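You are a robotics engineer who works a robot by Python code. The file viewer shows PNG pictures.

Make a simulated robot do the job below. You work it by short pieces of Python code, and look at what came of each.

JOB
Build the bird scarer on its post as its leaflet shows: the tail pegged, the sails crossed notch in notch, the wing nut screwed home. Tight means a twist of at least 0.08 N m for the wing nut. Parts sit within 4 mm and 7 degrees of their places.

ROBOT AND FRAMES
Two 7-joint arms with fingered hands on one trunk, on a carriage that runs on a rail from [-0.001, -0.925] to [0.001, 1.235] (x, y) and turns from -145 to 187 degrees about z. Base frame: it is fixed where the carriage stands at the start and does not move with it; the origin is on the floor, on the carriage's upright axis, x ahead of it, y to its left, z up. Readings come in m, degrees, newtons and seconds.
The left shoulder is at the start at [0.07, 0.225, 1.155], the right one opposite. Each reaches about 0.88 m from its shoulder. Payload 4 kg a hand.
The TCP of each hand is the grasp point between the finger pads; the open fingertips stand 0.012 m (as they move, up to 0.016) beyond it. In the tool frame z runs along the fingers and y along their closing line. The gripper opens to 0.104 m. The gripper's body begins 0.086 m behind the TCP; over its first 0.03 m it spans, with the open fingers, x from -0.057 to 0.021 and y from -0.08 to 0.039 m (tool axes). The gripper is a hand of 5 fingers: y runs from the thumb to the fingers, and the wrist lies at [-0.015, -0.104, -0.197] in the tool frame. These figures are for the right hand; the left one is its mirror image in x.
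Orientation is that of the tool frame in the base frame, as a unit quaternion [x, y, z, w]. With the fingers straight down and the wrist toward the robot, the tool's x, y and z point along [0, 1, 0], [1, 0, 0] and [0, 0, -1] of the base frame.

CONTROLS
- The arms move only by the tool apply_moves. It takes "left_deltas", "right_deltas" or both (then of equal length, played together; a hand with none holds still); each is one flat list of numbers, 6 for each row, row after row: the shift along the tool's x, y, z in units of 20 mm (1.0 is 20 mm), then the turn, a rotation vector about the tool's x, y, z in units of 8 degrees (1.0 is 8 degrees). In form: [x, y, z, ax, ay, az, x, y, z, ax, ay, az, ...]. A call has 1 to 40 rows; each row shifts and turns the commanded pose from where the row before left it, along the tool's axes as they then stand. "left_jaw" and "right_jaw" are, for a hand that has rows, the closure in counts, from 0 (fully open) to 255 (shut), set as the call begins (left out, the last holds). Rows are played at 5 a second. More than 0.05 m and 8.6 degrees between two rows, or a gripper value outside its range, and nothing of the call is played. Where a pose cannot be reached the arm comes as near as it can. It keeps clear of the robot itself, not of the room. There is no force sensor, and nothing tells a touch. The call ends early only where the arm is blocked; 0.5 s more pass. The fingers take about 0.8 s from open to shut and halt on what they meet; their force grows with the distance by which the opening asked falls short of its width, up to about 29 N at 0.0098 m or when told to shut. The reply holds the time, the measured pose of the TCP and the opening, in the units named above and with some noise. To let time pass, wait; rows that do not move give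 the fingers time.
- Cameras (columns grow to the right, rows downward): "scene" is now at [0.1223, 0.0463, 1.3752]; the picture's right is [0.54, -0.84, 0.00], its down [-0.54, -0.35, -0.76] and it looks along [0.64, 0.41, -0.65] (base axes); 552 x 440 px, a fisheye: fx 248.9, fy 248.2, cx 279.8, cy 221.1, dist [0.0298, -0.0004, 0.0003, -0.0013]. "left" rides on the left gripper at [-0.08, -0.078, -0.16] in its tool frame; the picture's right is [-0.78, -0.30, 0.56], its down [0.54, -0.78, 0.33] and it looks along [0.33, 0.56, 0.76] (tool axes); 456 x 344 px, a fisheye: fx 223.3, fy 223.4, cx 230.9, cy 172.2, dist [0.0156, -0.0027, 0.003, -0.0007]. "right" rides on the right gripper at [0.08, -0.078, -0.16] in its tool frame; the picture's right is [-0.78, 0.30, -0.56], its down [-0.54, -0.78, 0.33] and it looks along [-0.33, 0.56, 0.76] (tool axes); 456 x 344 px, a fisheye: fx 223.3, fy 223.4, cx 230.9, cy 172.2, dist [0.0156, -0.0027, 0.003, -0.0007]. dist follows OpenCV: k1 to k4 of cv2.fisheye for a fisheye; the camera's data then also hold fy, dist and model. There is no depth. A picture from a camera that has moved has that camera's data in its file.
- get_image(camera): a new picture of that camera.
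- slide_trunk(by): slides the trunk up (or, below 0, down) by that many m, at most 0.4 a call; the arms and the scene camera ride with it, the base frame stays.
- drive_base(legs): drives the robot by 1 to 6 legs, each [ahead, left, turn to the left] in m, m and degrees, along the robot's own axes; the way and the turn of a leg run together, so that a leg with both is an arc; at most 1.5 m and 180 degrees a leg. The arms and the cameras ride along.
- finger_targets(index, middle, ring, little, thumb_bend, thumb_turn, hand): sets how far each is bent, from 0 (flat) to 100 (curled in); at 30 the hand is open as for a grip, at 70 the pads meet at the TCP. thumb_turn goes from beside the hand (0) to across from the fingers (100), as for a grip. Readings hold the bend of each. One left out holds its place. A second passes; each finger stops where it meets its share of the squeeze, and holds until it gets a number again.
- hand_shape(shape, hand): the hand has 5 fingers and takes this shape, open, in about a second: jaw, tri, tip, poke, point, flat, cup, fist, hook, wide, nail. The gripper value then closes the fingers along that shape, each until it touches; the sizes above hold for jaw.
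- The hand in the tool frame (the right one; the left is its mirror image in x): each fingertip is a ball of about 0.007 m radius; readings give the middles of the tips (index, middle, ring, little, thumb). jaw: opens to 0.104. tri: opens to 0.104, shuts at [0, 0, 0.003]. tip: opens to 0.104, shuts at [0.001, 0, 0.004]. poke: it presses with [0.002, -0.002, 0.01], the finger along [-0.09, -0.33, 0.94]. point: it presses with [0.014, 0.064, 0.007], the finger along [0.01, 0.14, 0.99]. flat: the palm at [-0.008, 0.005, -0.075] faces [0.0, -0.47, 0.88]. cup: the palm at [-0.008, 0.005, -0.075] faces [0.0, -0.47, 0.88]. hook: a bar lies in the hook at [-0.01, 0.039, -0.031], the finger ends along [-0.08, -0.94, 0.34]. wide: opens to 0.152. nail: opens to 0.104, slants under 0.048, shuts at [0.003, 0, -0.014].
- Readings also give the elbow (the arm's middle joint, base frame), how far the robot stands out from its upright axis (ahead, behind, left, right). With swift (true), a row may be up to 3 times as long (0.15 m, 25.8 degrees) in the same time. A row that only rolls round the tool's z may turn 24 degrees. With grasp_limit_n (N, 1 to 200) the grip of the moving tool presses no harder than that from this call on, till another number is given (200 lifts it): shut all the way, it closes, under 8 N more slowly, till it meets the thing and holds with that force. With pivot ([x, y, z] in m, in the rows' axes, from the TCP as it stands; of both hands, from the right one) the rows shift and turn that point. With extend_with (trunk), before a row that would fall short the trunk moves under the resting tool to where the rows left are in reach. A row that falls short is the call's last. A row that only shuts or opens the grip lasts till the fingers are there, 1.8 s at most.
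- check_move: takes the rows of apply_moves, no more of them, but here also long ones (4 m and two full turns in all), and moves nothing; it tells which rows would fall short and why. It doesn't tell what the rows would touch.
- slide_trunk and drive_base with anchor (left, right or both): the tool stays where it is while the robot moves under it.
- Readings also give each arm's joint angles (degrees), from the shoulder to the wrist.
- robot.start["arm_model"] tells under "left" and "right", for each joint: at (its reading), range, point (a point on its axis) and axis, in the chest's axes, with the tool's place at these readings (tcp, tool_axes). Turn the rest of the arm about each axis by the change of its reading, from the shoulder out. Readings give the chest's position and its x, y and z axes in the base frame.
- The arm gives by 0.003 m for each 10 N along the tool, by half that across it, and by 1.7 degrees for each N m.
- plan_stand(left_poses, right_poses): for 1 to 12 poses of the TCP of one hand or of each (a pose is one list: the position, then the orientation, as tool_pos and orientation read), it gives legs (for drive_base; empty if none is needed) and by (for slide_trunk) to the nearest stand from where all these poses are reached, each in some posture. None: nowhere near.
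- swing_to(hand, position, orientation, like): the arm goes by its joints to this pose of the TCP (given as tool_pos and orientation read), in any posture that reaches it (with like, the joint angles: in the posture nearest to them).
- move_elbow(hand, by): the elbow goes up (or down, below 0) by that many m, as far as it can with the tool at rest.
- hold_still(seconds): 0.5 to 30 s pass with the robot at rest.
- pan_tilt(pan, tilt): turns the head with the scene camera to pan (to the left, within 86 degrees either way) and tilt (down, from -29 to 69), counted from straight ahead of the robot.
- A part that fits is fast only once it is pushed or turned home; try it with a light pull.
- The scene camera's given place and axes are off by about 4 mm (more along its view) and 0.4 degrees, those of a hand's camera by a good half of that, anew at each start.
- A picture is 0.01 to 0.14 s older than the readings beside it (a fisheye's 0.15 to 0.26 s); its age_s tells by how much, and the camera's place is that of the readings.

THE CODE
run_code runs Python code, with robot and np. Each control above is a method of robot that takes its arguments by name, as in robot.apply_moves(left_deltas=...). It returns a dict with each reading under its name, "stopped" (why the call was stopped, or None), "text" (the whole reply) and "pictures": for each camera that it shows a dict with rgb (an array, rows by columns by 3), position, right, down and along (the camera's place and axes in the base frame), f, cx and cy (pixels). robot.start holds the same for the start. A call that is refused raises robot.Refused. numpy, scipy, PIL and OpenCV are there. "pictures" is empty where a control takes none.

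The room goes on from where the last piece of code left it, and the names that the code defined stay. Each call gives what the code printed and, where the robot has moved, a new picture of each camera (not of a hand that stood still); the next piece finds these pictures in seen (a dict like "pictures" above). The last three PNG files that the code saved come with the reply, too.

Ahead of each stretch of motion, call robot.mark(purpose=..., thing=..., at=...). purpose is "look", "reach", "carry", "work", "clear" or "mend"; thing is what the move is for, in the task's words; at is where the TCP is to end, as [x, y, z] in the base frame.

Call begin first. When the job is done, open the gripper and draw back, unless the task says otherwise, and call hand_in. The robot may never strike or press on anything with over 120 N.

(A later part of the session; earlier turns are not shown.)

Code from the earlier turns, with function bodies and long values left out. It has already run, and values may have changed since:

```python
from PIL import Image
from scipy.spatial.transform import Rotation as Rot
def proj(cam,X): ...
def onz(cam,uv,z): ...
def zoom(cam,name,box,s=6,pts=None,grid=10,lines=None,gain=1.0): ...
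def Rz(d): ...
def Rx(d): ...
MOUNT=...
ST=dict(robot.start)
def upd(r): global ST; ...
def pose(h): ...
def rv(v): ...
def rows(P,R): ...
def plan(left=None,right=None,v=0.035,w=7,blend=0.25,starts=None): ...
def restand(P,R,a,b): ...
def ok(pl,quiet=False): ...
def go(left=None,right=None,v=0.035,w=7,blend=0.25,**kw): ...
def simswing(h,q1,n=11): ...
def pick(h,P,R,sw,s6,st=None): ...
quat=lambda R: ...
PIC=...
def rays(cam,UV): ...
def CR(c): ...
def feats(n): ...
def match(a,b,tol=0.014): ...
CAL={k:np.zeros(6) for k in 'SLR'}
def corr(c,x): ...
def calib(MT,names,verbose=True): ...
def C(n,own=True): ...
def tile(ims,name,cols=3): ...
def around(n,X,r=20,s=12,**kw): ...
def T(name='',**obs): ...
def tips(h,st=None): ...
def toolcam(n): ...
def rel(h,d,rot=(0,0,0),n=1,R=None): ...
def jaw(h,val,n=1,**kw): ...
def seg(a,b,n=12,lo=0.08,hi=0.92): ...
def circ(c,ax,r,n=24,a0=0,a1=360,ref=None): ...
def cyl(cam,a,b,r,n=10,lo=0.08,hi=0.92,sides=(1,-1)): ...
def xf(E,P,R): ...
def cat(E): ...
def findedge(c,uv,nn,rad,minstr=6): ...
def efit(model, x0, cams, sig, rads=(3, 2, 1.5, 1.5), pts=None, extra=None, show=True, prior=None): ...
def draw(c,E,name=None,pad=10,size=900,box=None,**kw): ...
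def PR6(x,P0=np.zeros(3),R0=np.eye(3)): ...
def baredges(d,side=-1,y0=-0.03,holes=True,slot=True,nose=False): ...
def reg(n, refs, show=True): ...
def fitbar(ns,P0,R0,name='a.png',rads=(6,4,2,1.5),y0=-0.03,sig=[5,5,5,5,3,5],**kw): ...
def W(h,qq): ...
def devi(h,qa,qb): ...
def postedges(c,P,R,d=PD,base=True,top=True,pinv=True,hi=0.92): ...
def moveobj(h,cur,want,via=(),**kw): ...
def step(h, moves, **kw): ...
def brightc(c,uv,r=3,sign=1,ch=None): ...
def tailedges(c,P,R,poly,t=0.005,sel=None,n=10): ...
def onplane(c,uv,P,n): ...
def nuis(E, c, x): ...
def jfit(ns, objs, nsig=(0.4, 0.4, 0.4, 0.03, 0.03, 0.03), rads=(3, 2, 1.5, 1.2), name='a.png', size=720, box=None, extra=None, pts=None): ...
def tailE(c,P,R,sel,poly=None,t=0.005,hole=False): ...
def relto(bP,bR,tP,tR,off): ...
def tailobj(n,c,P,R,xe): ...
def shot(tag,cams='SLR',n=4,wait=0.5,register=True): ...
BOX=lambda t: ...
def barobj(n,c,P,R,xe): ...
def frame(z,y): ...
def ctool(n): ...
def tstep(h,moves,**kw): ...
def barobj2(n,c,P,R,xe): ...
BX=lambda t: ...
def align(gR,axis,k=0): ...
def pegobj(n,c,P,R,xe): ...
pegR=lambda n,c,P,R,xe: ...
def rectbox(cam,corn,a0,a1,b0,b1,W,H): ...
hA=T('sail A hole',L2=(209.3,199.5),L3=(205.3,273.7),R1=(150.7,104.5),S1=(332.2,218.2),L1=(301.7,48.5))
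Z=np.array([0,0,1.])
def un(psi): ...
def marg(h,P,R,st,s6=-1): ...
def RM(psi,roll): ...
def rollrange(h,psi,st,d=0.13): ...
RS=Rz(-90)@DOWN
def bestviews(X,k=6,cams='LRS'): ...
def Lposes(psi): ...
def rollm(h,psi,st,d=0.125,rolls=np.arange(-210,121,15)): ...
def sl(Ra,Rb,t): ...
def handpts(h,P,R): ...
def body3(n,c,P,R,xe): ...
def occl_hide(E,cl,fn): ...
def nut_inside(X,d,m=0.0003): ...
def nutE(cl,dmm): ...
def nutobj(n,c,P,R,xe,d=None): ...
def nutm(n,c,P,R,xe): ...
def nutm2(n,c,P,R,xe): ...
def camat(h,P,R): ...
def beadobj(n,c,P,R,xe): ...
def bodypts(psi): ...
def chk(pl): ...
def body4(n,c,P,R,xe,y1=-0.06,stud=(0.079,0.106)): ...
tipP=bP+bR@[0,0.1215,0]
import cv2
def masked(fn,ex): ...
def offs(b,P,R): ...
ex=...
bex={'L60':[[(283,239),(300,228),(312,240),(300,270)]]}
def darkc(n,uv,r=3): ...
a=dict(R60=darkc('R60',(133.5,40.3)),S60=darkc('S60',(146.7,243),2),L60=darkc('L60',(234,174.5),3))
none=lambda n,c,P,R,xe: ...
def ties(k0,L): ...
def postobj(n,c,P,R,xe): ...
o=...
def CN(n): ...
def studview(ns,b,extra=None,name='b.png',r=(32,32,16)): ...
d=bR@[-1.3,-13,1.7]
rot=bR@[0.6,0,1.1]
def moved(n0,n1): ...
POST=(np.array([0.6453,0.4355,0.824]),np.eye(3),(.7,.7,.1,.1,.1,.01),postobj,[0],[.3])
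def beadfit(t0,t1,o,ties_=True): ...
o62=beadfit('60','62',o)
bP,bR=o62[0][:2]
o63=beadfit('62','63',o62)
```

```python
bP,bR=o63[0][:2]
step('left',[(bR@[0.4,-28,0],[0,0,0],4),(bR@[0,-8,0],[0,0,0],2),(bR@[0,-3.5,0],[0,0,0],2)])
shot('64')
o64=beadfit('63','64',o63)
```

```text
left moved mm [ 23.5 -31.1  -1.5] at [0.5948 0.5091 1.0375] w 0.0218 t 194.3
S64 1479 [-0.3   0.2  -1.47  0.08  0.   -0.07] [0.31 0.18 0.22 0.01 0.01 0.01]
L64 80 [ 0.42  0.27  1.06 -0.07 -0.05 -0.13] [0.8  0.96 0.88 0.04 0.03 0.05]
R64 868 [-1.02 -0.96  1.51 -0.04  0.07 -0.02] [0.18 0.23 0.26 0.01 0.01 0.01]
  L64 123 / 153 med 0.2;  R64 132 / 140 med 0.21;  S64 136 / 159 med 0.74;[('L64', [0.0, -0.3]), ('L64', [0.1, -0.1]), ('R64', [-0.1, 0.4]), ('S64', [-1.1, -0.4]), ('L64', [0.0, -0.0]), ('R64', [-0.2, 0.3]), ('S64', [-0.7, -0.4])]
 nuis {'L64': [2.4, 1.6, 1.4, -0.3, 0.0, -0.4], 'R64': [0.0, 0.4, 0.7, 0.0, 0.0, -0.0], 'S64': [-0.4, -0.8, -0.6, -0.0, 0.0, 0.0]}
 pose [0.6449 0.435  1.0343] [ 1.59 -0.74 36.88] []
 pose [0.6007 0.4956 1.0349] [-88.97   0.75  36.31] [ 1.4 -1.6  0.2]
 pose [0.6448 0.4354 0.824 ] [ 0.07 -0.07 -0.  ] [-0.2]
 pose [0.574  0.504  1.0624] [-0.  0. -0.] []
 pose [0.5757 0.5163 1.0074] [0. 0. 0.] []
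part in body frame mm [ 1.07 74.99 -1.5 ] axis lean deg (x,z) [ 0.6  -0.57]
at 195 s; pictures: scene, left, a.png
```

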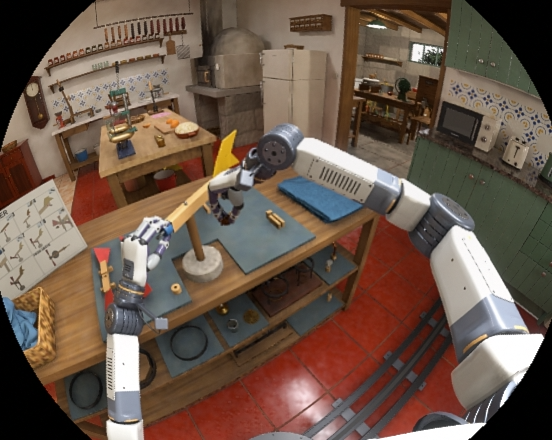

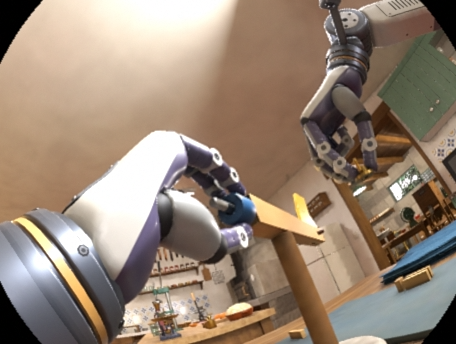

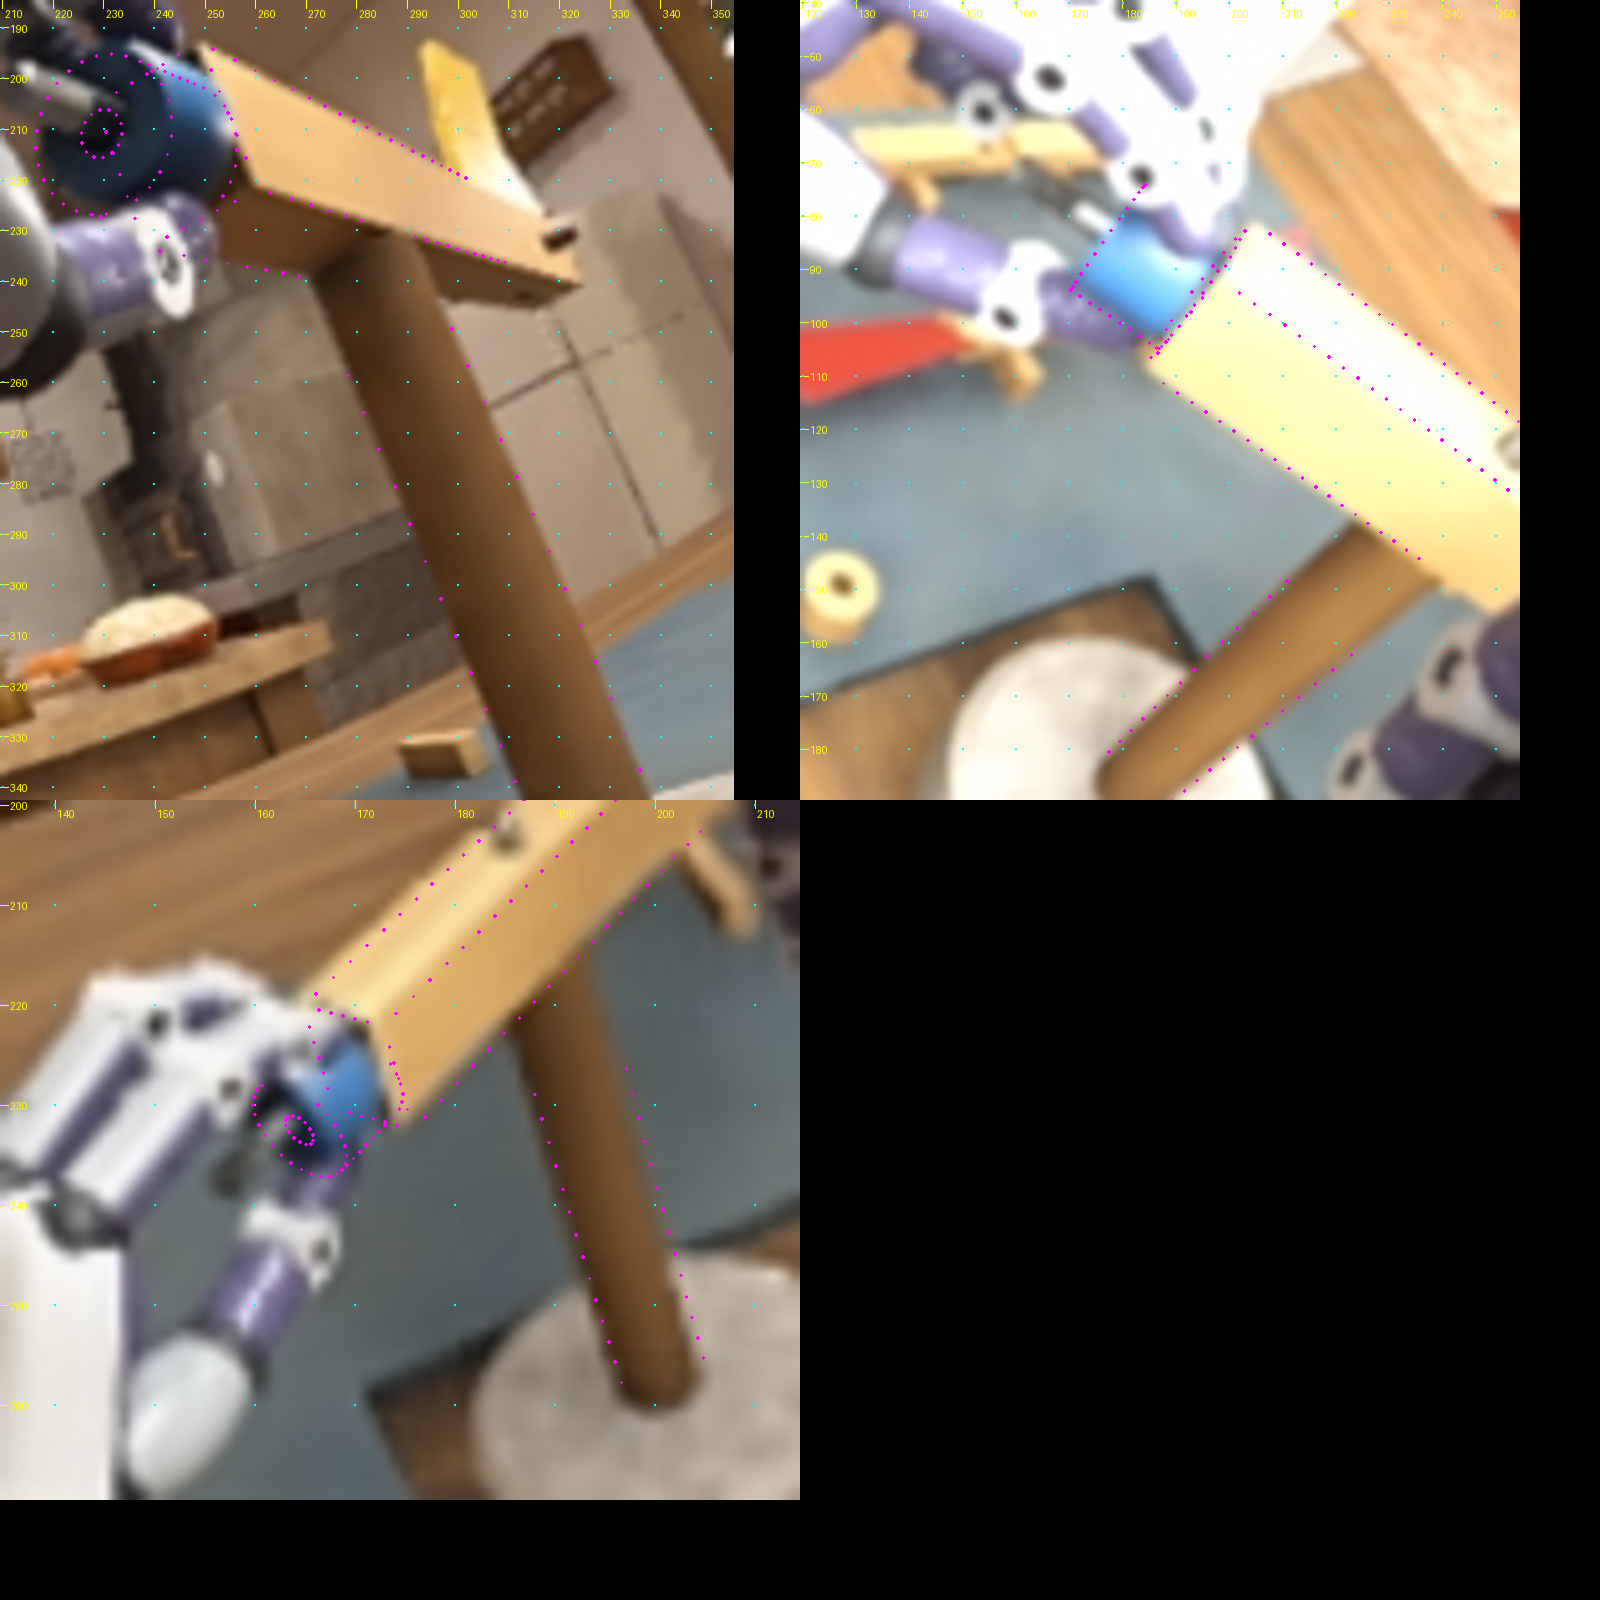

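```python
tile([zoom(C('R64'),None,(160,70,215,115),16,gain=0.8),zoom(C('R63'),None,(160,70,215,115),16,gain=0.8)],'a.png',2)
f=moved('L63','L64');offs(o63[0],*f(*o63[1][:2]))
a_,b_=[PIC['R'+t]['rgb'].astype(np.float32).mean(2) for t in ('63','64')]
print(cv2.phaseCorrelate(a_[100:150,205:262].copy(),b_[100:150,205:262].copy()))
```

```text
part in body frame mm [-0.51 75.76 -0.51] axis lean deg (x,z) [-0.04  0.81]
((-0.057631911218308574, 0.025381508657375207), 0.9902335669199626)
at 195 s; pictures: a.png
```

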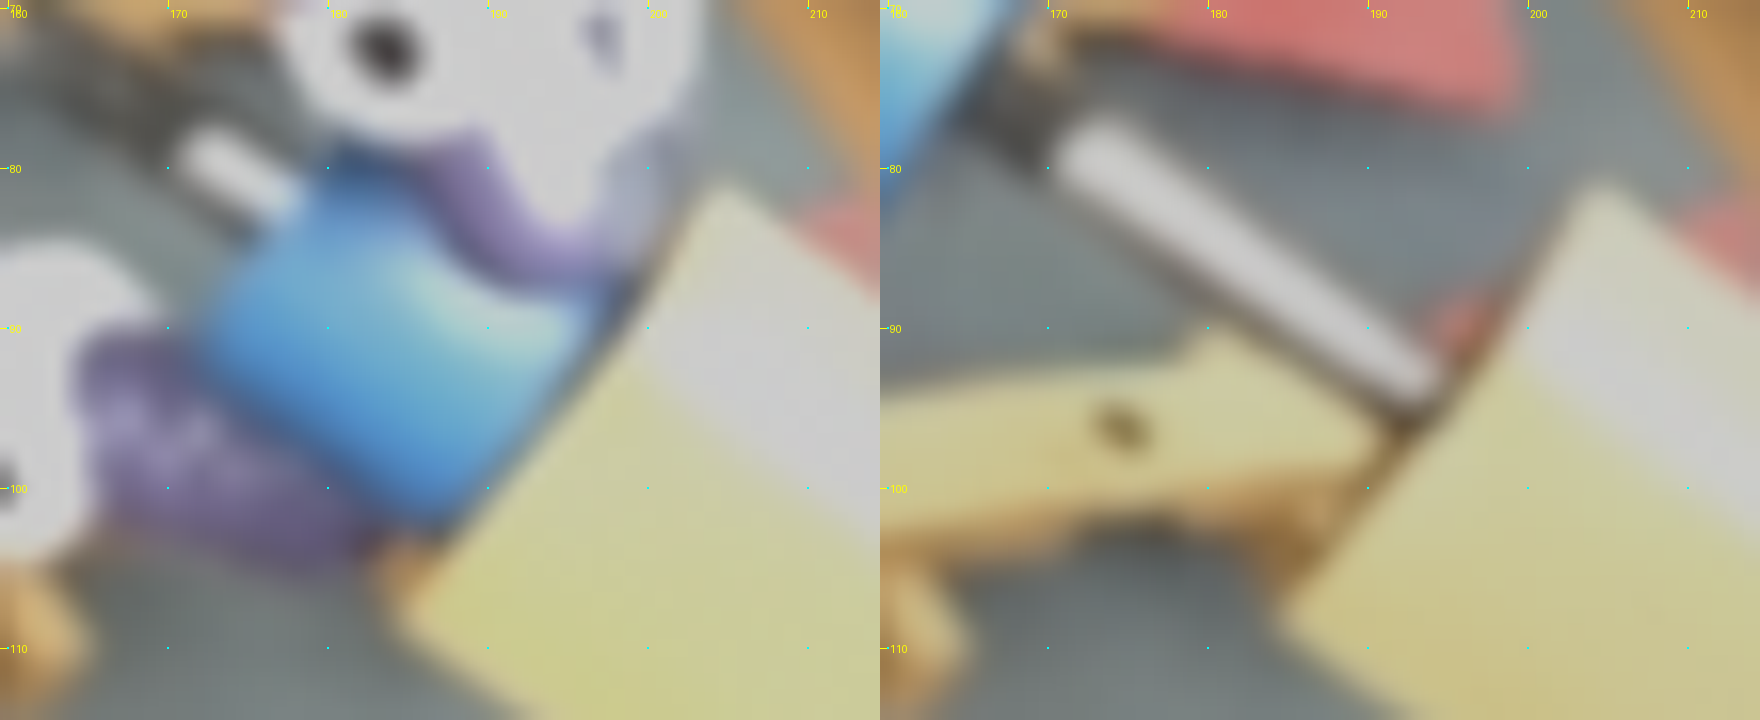

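```python
tile([zoom(C('S50'),None,(70,120,200,250),6),zoom(C('S64'),None,(0,170,110,300),6),zoom(C('R50'),None,(120,0,260,100),6)],'a.png',3)
```

```text
at 195 s; pictures: none, as the robot has not moved
```

View a.png

```text
The path a.png is not an absolute path, it should start with `/`. Maybe you meant /a.png?
```

```python
tile([zoom(C('S50'),None,(70,120,200,250),6),zoom(C('S64'),None,(0,170,130,300),6),zoom(C('R50'),None,(120,0,250,130),6)],'c.png',2)
import os;print(os.getcwd(),os.path.getsize('c.png'))
```

```text
/workdir/runs/start0 1078120
at 195 s; pictures: c.png
```

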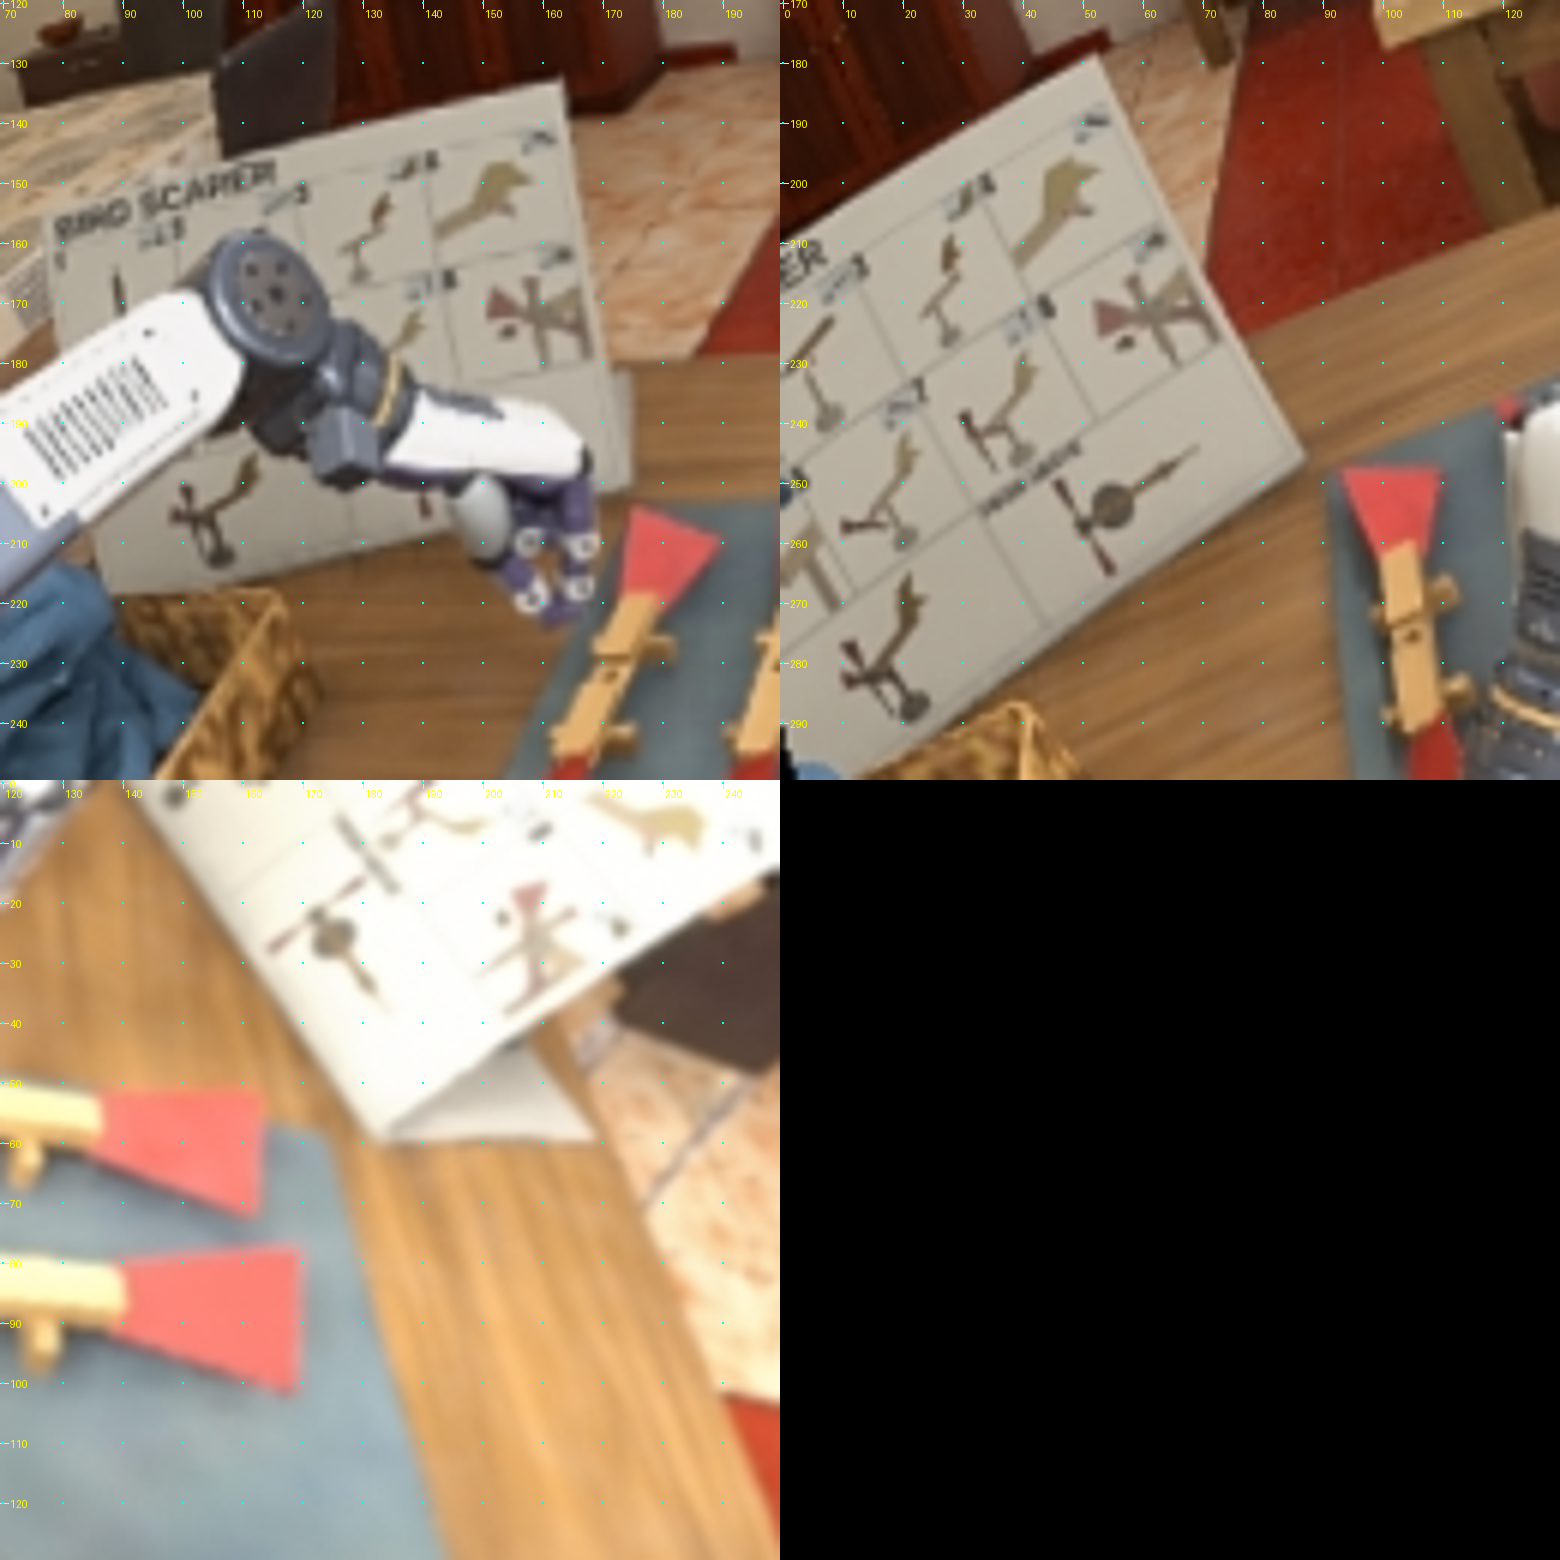

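```python
T('leaflet bottom right',S64=(87,245.5),R50=(183,60),S50=(174,201.5));T('leaflet top right',S50=(163,133),S64=(53,178.5))
bP,bR=o63[0][:2];ub=bR[:,1]
Pl,Rl=pose('left')
PgA=np.array([hA[0]+0.029,hA[1],0.856])
wl=[(Pl+ub*0.055,Rl),([0.61,0.65,1.035],sl(Rl,RS,0.35)),([0.755,0.725,0.95],sl(Rl,RS,0.88)),(PgA+Z*0.028,RS)]
pl=plan(left=wl,v=0.04,w=7.5);ok(pl);B_=bodypts(36.3)
print([int(1000*np.linalg.norm(handpts('left',P,R)[:,None]-B_[None],axis=2).min()) for P,R in zip(*pl['left'])])
print([round(handpts('left',P,R)[5:,2].min(),3) for P,R in zip(*pl['left'])])
```

```text
leaflet bottom right [1.0082 0.8132 0.8152] [[-0.1, 0.9], [-0.1, -0.1], [0.6, -0.9]]
leaflet top right [1.1171 0.8448 1.0883] [[0.0, 0.1], [-0.0, -0.1]]
left 16 rows ok
[4, 3, 6, 34, 58, 81, 105, 126, 148, 166, 178, 192, 209, 228, 248, 264, 274]
[np.float64(0.94), np.float64(0.941), np.float64(0.944), np.float64(0.967), np.float64(0.991), np.float64(1.016), np.float64(1.036), np.float64(1.049), np.float64(1.058), np.float64(1.065), np.float64(1.072), np.float64(1.079), np.float64(1.084), np.float64(1.087), np.float64(1.073), np.float64(1.054), np.float64(1.044)]
at 195 s; pictures: scene
```

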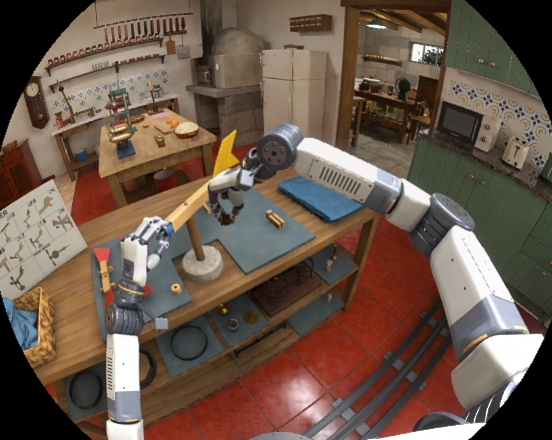

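```python
robot.mark(purpose="work",thing="blue bead: press it home",at=[float(x) for x in Pl-ub*0.0014])
step('left',[(-ub*1.4,[0,0,0],1)])
robot.mark(purpose="reach",thing="first sail (notch up)",at=[float(x) for x in PgA])
def playw(pl,pre=2,**kw):
    rr={h:np.r_[np.zeros((pre,6)),rows(*pl[h])] for h in pl};n=len(next(iter(rr.values())));assert n<=40
    r=upd(robot.apply_moves(**{h+'_deltas':rr[h].ravel().tolist() for h in rr},**kw))
    for h in pl:
        p,R=pose(h);print(h,'at',np.round(p,4),'err mm',np.round((p-pl[h][0][-1])*1000,1),'deg',np.round(Rot.from_matrix(R@pl[h][1][-1].T).as_rotvec(degrees=True),1),'w',ST[h+'_gripper_width'],'q',np.round(ST[h+'_joint angles']),'t',ST['t'])
    return r
pl=plan(left=wl,v=0.04,w=7.5)
playw(pl,2,left_jaw=155)
shot('65')
tile([around('R65',tipP,r=40,s=11),around('L65',hA,r=75,s=6)],'a.png',2)
```

```text
left moved mm [ 0.6 -1.9  0.2] at [0.5953 0.507  1.0376] w 0.0218 t 195.3
left at [0.7827 0.7374 0.8843] err mm [-0.2  1.6  0.3] deg [-0.1  0.1  0.1] w 0.0408 q [ 65.  47. -41.  38.  93. -87. -79.] t 200.5
S65 1202 [-0.81  0.31 -1.42  0.07  0.05 -0.05] [0.29 0.15 0.19 0.01 0.01 0.01]
L65 91 [ 1.36 -0.17 -0.81  0.05 -0.09 -0.07] [0.46 0.85 0.65 0.05 0.03 0.05]
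R65 1001 [-0.93 -1.34  1.35 -0.06  0.07 -0.05] [0.16 0.2  0.22 0.01 0.01 0.01]
at 201 s; pictures: scene, left, a.png
```

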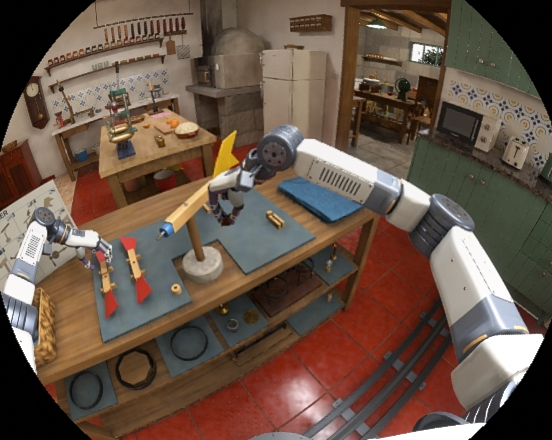

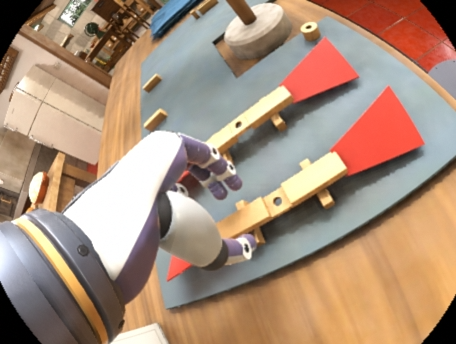

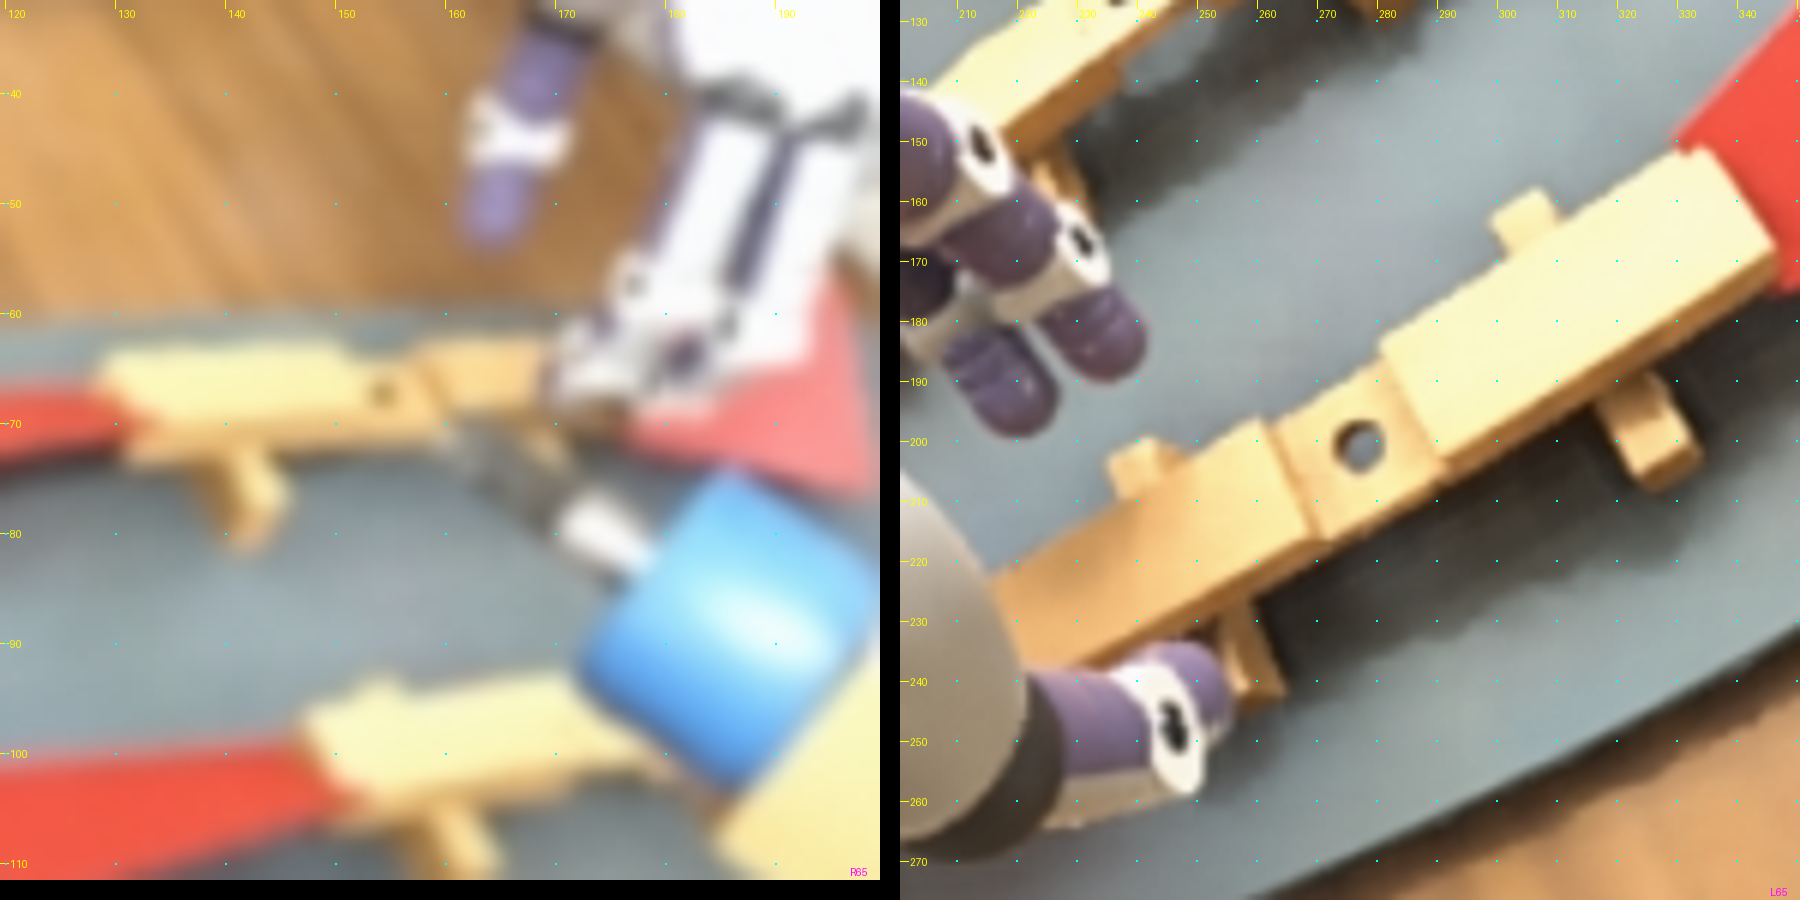

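```python
tile([zoom(C('L65'),None,(270,25,440,195),5.2),zoom(C('L50'),None,(270,120,440,290),5.2),zoom(C('S57'),None,(80,230,170,320),9.8),zoom(C('R57'),None,(85,35,215,165),6.8)],'a.png',2)
```

```text
at 201 s; pictures: a.png
```

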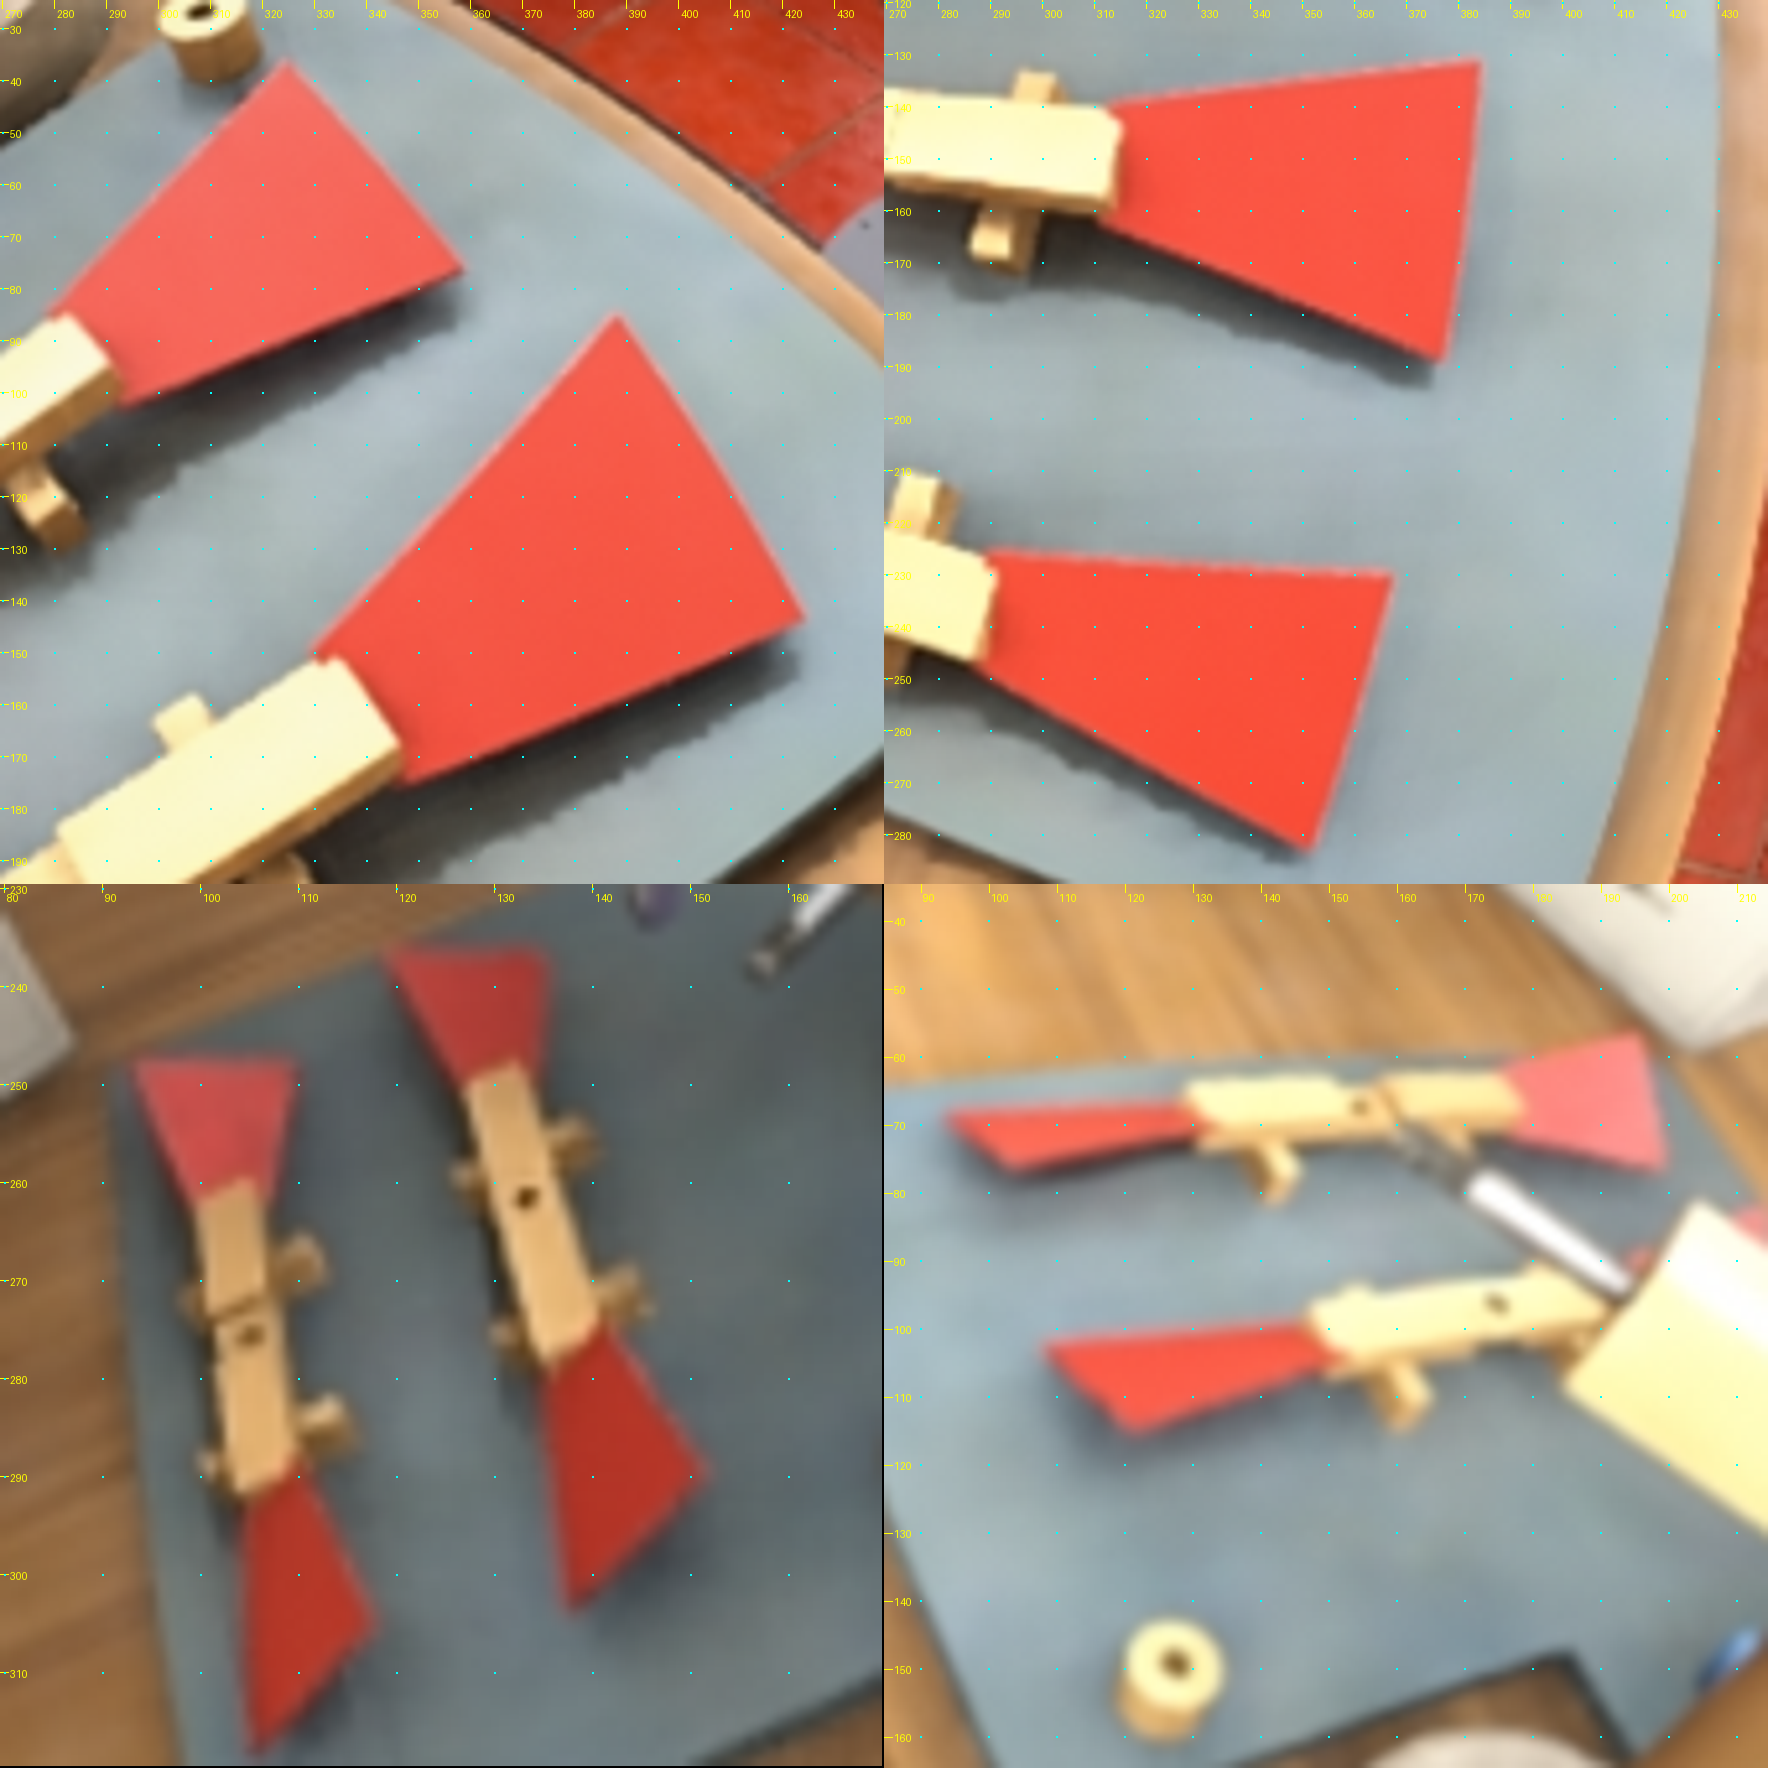

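```python
HF=[(0,1,3,2),(4,6,7,5),(0,4,5,1),(2,3,7,6),(0,2,6,4),(1,5,7,3)]
HE=[(a,b) for a in range(8) for b in range(a+1,8) if bin(a^b).count('1')==1]
def hexa(V):
    V=np.array(V,float);c=V.mean(0);N=[];D=[]
    for f in HF:
        n=np.cross(V[f[2]]-V[f[0]],V[f[3]]-V[f[1]]);n/=np.linalg.norm(n);p=V[list(f)].mean(0)
        if n@(p-c)<0: n=-n
        N.append(n);D.append(n@p)
    return V,np.array(N),np.array(D)
def boxh(x,y,z): return hexa([[a,b,c] for a in x for b in y for c in z])
def hid_hex(H,Pp,cl,m=0.0003):
    V,N,D=H;v=cl-Pp;a=Pp@N.T-(D-m);b=v@N.T
    with np.errstate(divide='ignore',invalid='ignore'): t=-a/b
    t0=np.where(b<0,t,-np.inf).max(1);t1=np.where(b>0,t,np.inf).min(1)
    return (np.maximum(t0,0)<np.minimum(t1,1))&~((abs(b)<1e-12)&(a>0)).any(1)
def hid_caps(caps,Pp,cl):
    out=np.zeros(len(Pp),bool);v=cl-Pp;L=np.linalg.norm(v,axis=1);v=v/L[:,None]
    for a,b,r in caps:
        for t in np.linspace(0,1,int(np.linalg.norm(np.array(b)-a)/(r*0.5))+2):
            X=np.array(a)+t*(np.array(b)-a);s=np.clip(((X-Pp)*v).sum(1),0,L);out|=np.linalg.norm(Pp+v*s[:,None]-X,axis=1)<r
    return out
def handcaps(h,P,R,ft):
    ft=np.array(ft);s=1 if h=='right' else -1;C_=[]
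    for i in (0,1):
        t=ft[i];dip=t+[0,0.008,-0.0155];pip=np.array([t[0],0.036+0.35*(t[1]-0.017)-0.003,-0.033]);mcp=np.array([t[0],0.028,-0.078])
        C_+=[(t,dip,.009),(dip,pip,.0115),(pip,mcp,.012)]
    t=ft[4];ip=t+[0,-0.011,-0.02];mp=np.array([0,-0.037+0.4*(t[1]+0.018),-0.047]);cm=np.array([-0.004*s,-0.03,-0.09])
    C_+=[(t,ip,.0095),(ip,mp,.012),(mp,cm,.02),(np.array([0,0.015,-0.085]),np.array([-0.005*s,-0.05,-0.14]),.027),(np.array([-0.035*s,0.015,-0.085]),np.array([-0.02*s,-0.05,-0.14]),.027),(np.array([-0.012*s,-0.06,-0.15]),np.array([-0.015*s,-0.104,-0.197]),.04)]
    for x in (-0.026,-0.042): C_+=[(np.array([x*s,0.028,-0.078]),np.array([x*s,0.015,-0.04]),.011),(np.array([x*s,0.015,-0.04]),np.array([x*s,-0.006,-0.05]),.011)]
    return [(P+R@a,P+R@b,r) for a,b,r in C_]
SD=dict(L=70,w=10,t=7,nw=10.5,ro=3.8,x0=66,h0=14,x1=150,h1=32,pit=-27,tb=1.2)
def sailsolids(d,kind):
    m={k:v*1e-3 for k,v in d.items()};L,w,t,nw=m['L'],m['w'],m['t'],m['nw']
    hub=[boxh((nw,L),(-w,w),(-t,t)),boxh((-L,-nw),(-w,w),(-t,t)),boxh((-nw-.002,nw+.002),(-w,w),sorted((0,-kind*t)))]
    bl=[hexa(np.array([[x,s*h,z] for x,h in ((m['x0'],m['h0']),(m['x1'],m['h1'])) for s in (-1,1) for z in (-m['tb'],m['tb'])])@(Rz(a)@Rx(d['pit'])).T) for a in (0,180)]
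    return hub,bl,m
def sailE(d,kind,cl):
    hub,bl,m=sailsolids(d,kind);L,w,t,nw=m['L'],m['w'],m['t'],m['nw'];E=[];k=kind
    for y in (w,-w):
        E+=[seg([-L+.008,y,-k*t],[L-.008,y,-k*t],30,0,1),seg([-nw,y,0],[nw,y,0],4,.2,.8)]
        for s in (1,-1): E+=[seg([s*(nw+.002),y,k*t],[s*(L-.008),y,k*t],13,0,1),seg([s*nw,y,0],[s*nw,y,k*t],2,.35,.65)]
    for s in (1,-1):
        E+=[seg([s*nw,-w,k*t],[s*nw,w,k*t],6,.15,.85),seg([s*nw,-w,0],[s*nw,w,0],4,.2,.8)]+[seg([s*L,-w,z],[s*L,w,z],4,.3,.7) for z in (t,-t)]
    zh=(0 if k*cl[2]>0 else -k*t);E+=[circ([0,0,zh],[0,0,1],m['ro'],20)]
    for V,N,D in bl:
        vis=N@cl>D
        for cand,nn in ((((0,4),(1,5)),14),(((2,6),(3,7)),14),(((4,6),(5,7)),12)):
            sil=[e for e in cand if sum(vis[i] for i,f in enumerate(HF) if e[0] in f and e[1] in f)==1]
            e=(sil or cand)[0];E.append(seg(V[e[0]],V[e[1]],nn,.12,.92))
    return E,hub+bl
OCC={}
def sailfn(kind,keys=(),occ=None):
    cache={}
    def g(n,c,P,R,xe):
        d=dict(SD)
        for k,x in zip(keys,xe): d[k]+=x
        cl=R.T@(c['position']-P);E,sol=sailE(d,kind,cl);Pp,Tt=cat(E)
        if n not in cache:
            hd=np.zeros(len(Pp),bool)
            for H in sol: hd|=hid_hex(H,Pp,cl)
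            Pw=Pp@R.T+P;uv=proj(c,Pw);Hh,Ww=c['rgb'].shape[:2]
            hd|=(uv[:,0]<6)|(uv[:,1]<6)|(uv[:,0]>Ww-7)|(uv[:,1]>Hh-7)|(np.hypot(uv[:,0]-c['cx'],uv[:,1]-c['cy'])>(250 if n[0]!='S' else 290))
            if occ: hd|=occ(n,c,Pw)
            cache[n]=~hd
        k=cache[n];return xf([(Pp[k],Tt[k])],P,R) if k.any() else []
    return g
def handocc(n,c,Pw,body=None,more=()):
    st=PIC[n]['st'];hd=np.zeros(len(Pw),bool)
    for h in ('left','right'):
        P=np.array(st[h+'_tool_pos']);R=Rot.from_quat(st[h+'_orientation']).as_matrix()
        hd|=hid_caps(handcaps(h,P,R,st[h+'_fingertips']),Pw,c['position'])
    if body is not None:
        P,R=body[:2];Pb=(Pw-P)@R;cl=R.T@(c['position']-P)
        for H in [boxh((-.014,.014),(-.225,.077),(-.017,.017)),boxh((-.013,.013),(.07,.097),(-.013,.013)),boxh((-.004,.004),(.07,.123),(-.004,.004)),boxh((-.014,.014),(-.014,.014),(-.19,0))]: hd|=hid_hex(H,Pb,cl)
    for H,P,R in more: hd|=hid_hex(H,(Pw-P)@R,R.T@(c['position']-P),-0.0005)
    return hd
for nm,obs in dict(An1=dict(L65=(388.3,84.5),L50=(367.7,229.5),S57=(118,305)),An2=dict(L65=(424,143.3),L50=(351.7,283),S57=(105.3,318.3))).items(): print(T(nm,**obs)-[hA[0],hA[1],0.851])
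```

```text
An1 [0.6025 0.7062 0.8662] [[-1.0, -0.1], [0.5, 1.1], [0.4, -0.4]]
[-0.1515 -0.0296  0.0152]
An2 [0.6029 0.7628 0.8371] [[-0.4, -0.2], [0.0, 0.6], [0.5, -0.1]]
[-0.151   0.0269 -0.0139]
at 201 s; pictures: none, as the robot has not moved
```

```python
SD['pit']=27.0
NS={'L':(1.5,1.5,1.5,.1,.1,.1)}
keys=list(SD.keys())
occ=lambda n,c,Pw:handocc(n,c,Pw,(bP,bR))
A0=np.array([0.7537,0.7345,0.8515]);B0=np.array([0.7536,0.6311,0.851])
fa=sailfn(1,keys,occ);fb=sailfn(-1,keys,occ)
def both(n,c,P,R,xe):
    PB,RB=PR6(xe[-6:],B0,np.eye(3));return fa(n,c,P,R,xe[:-6])+fb(n,c,PB,RB,xe[:-6])
o=jfit(['L65','L50','S57','R57','R50'],[(A0,np.eye(3),(2,2,2,2,1,1),both,[0]*(len(keys)+6),[2,1,1,1,.7,3,2,2,2,3,.7]+[2,2,2,2,1,1])],rads=(2.5,2,1.5,1.2,1.2),name='a.png',size=900)
xe=o[0][2];SDn={k:round(float(SD[k]+x),2) for k,x in zip(keys,xe)};print(SDn);AP,AR=o[0][:2];BP,BR=PR6(xe[-6:],B0,np.eye(3));print(BP,xe[-3:])
```

```text
L65 307 / 311 med 0.17;  L50 279 / 290 med 0.08;  S57 411 / 413 med 0.17;  R57 283 / 290 med 0.18;  R50 381 / 388 med 0.18;
 nuis {'L65': [-0.4, -0.7, -0.3, -0.1, 0.1, 0.2], 'L50': [0.6, -1.6, -0.5, -0.1, 0.0, 0.0], 'S57': [0.1, 0.5, -0.1, 0.0, 0.0, 0.0], 'R57': [-0.0, -0.1, -0.0, 0.0, -0.0, 0.0], 'R50': [-0.1, -0.2, 0.3, 0.0, -0.0, -0.0]}
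 pose [0.7529 0.7359 0.8517] [ 1.45 -0.4  -0.17] [ 0.2  1.2 -1.5  1.   0.3  0.  -0.1  0.  -0.2  1.5 -0.4 -0.6 -0.5  1.1  1.  -0.3 -0. ]
{'L': 70.18, 'w': 11.19, 't': 5.55, 'nw': 11.46, 'ro': 4.08, 'x0': 66.05, 'h0': 13.94, 'x1': 150.04, 'h1': 31.76, 'pit': 28.46, 'tb': 0.75}
[0.753  0.6306 0.8521] [ 0.9742 -0.3145 -0.0163]
at 201 s; pictures: none, as the robot has not moved
```

```python
im=Image.open('a.png');print(im.size);im.crop((0,0,1800,1800)).save('b.png');os.remove('a.png')
SD=SDn
def ctoolN(n):
    c=CN(n);h='left' if n[0]=='L' else 'right';p,M=MOUNT[h];x=CAL[n[0]];Mt=M@rv(x[3:]);pt=p+M@x[:3]*1e-3
    U,_,V=np.linalg.svd(CR(c)@Mt.T);R=U@V;return c['position']-R@pt,R
Pt,Rt=ctoolN('L65');print(Pt,pose('left')[0]);print('sail in tool',Rt.T@(AP-Pt)*1000,Rot.from_matrix(Rt.T@AR@RS).as_rotvec(degrees=True),ST['left_fingertips'])
c=CN('L65')
for uv in [(333.8,201),(326.5,207.8),(306,158.3),(255.5,243),(264.5,241.5),(241.5,199.7)]: print(uv,np.round(onz(c,uv,0.846)-AP,4),np.round(onz(c,uv,0.828)-AP,4))
```

```text
(1800, 2700)
[0.7821 0.7382 0.8838] [0.7828 0.737  0.8844]
sail in tool [-29.2091   2.3919  32.1002] [1.417  0.3073 0.1366] [[-0.0095, 0.0271, 0.0034], [0.0082, 0.0276, 0.0046], [0.0244, -0.0068, -0.0553], [0.0368, -0.0083, -0.0614], [-0.0004, -0.029, 0.0023]]
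(333.8, 201) [-0.0455  0.0267 -0.0057] [-0.0451  0.0218 -0.0237]
(326.5, 207.8) [-0.0369  0.0285 -0.0057] [-0.0357  0.0238 -0.0237]
(306, 158.3) [-0.0437 -0.0243 -0.0057] [-0.0432 -0.0339 -0.0237]
(255.5, 243) [ 0.0388  0.0249 -0.0057] [ 0.0469  0.0199 -0.0237]
(264.5, 241.5) [ 0.0295  0.0277 -0.0057] [ 0.0367  0.0229 -0.0237]
(241.5, 199.7) [ 0.0361 -0.0243 -0.0057] [ 0.0439 -0.0339 -0.0237]
at 201 s; pictures: b.png
```

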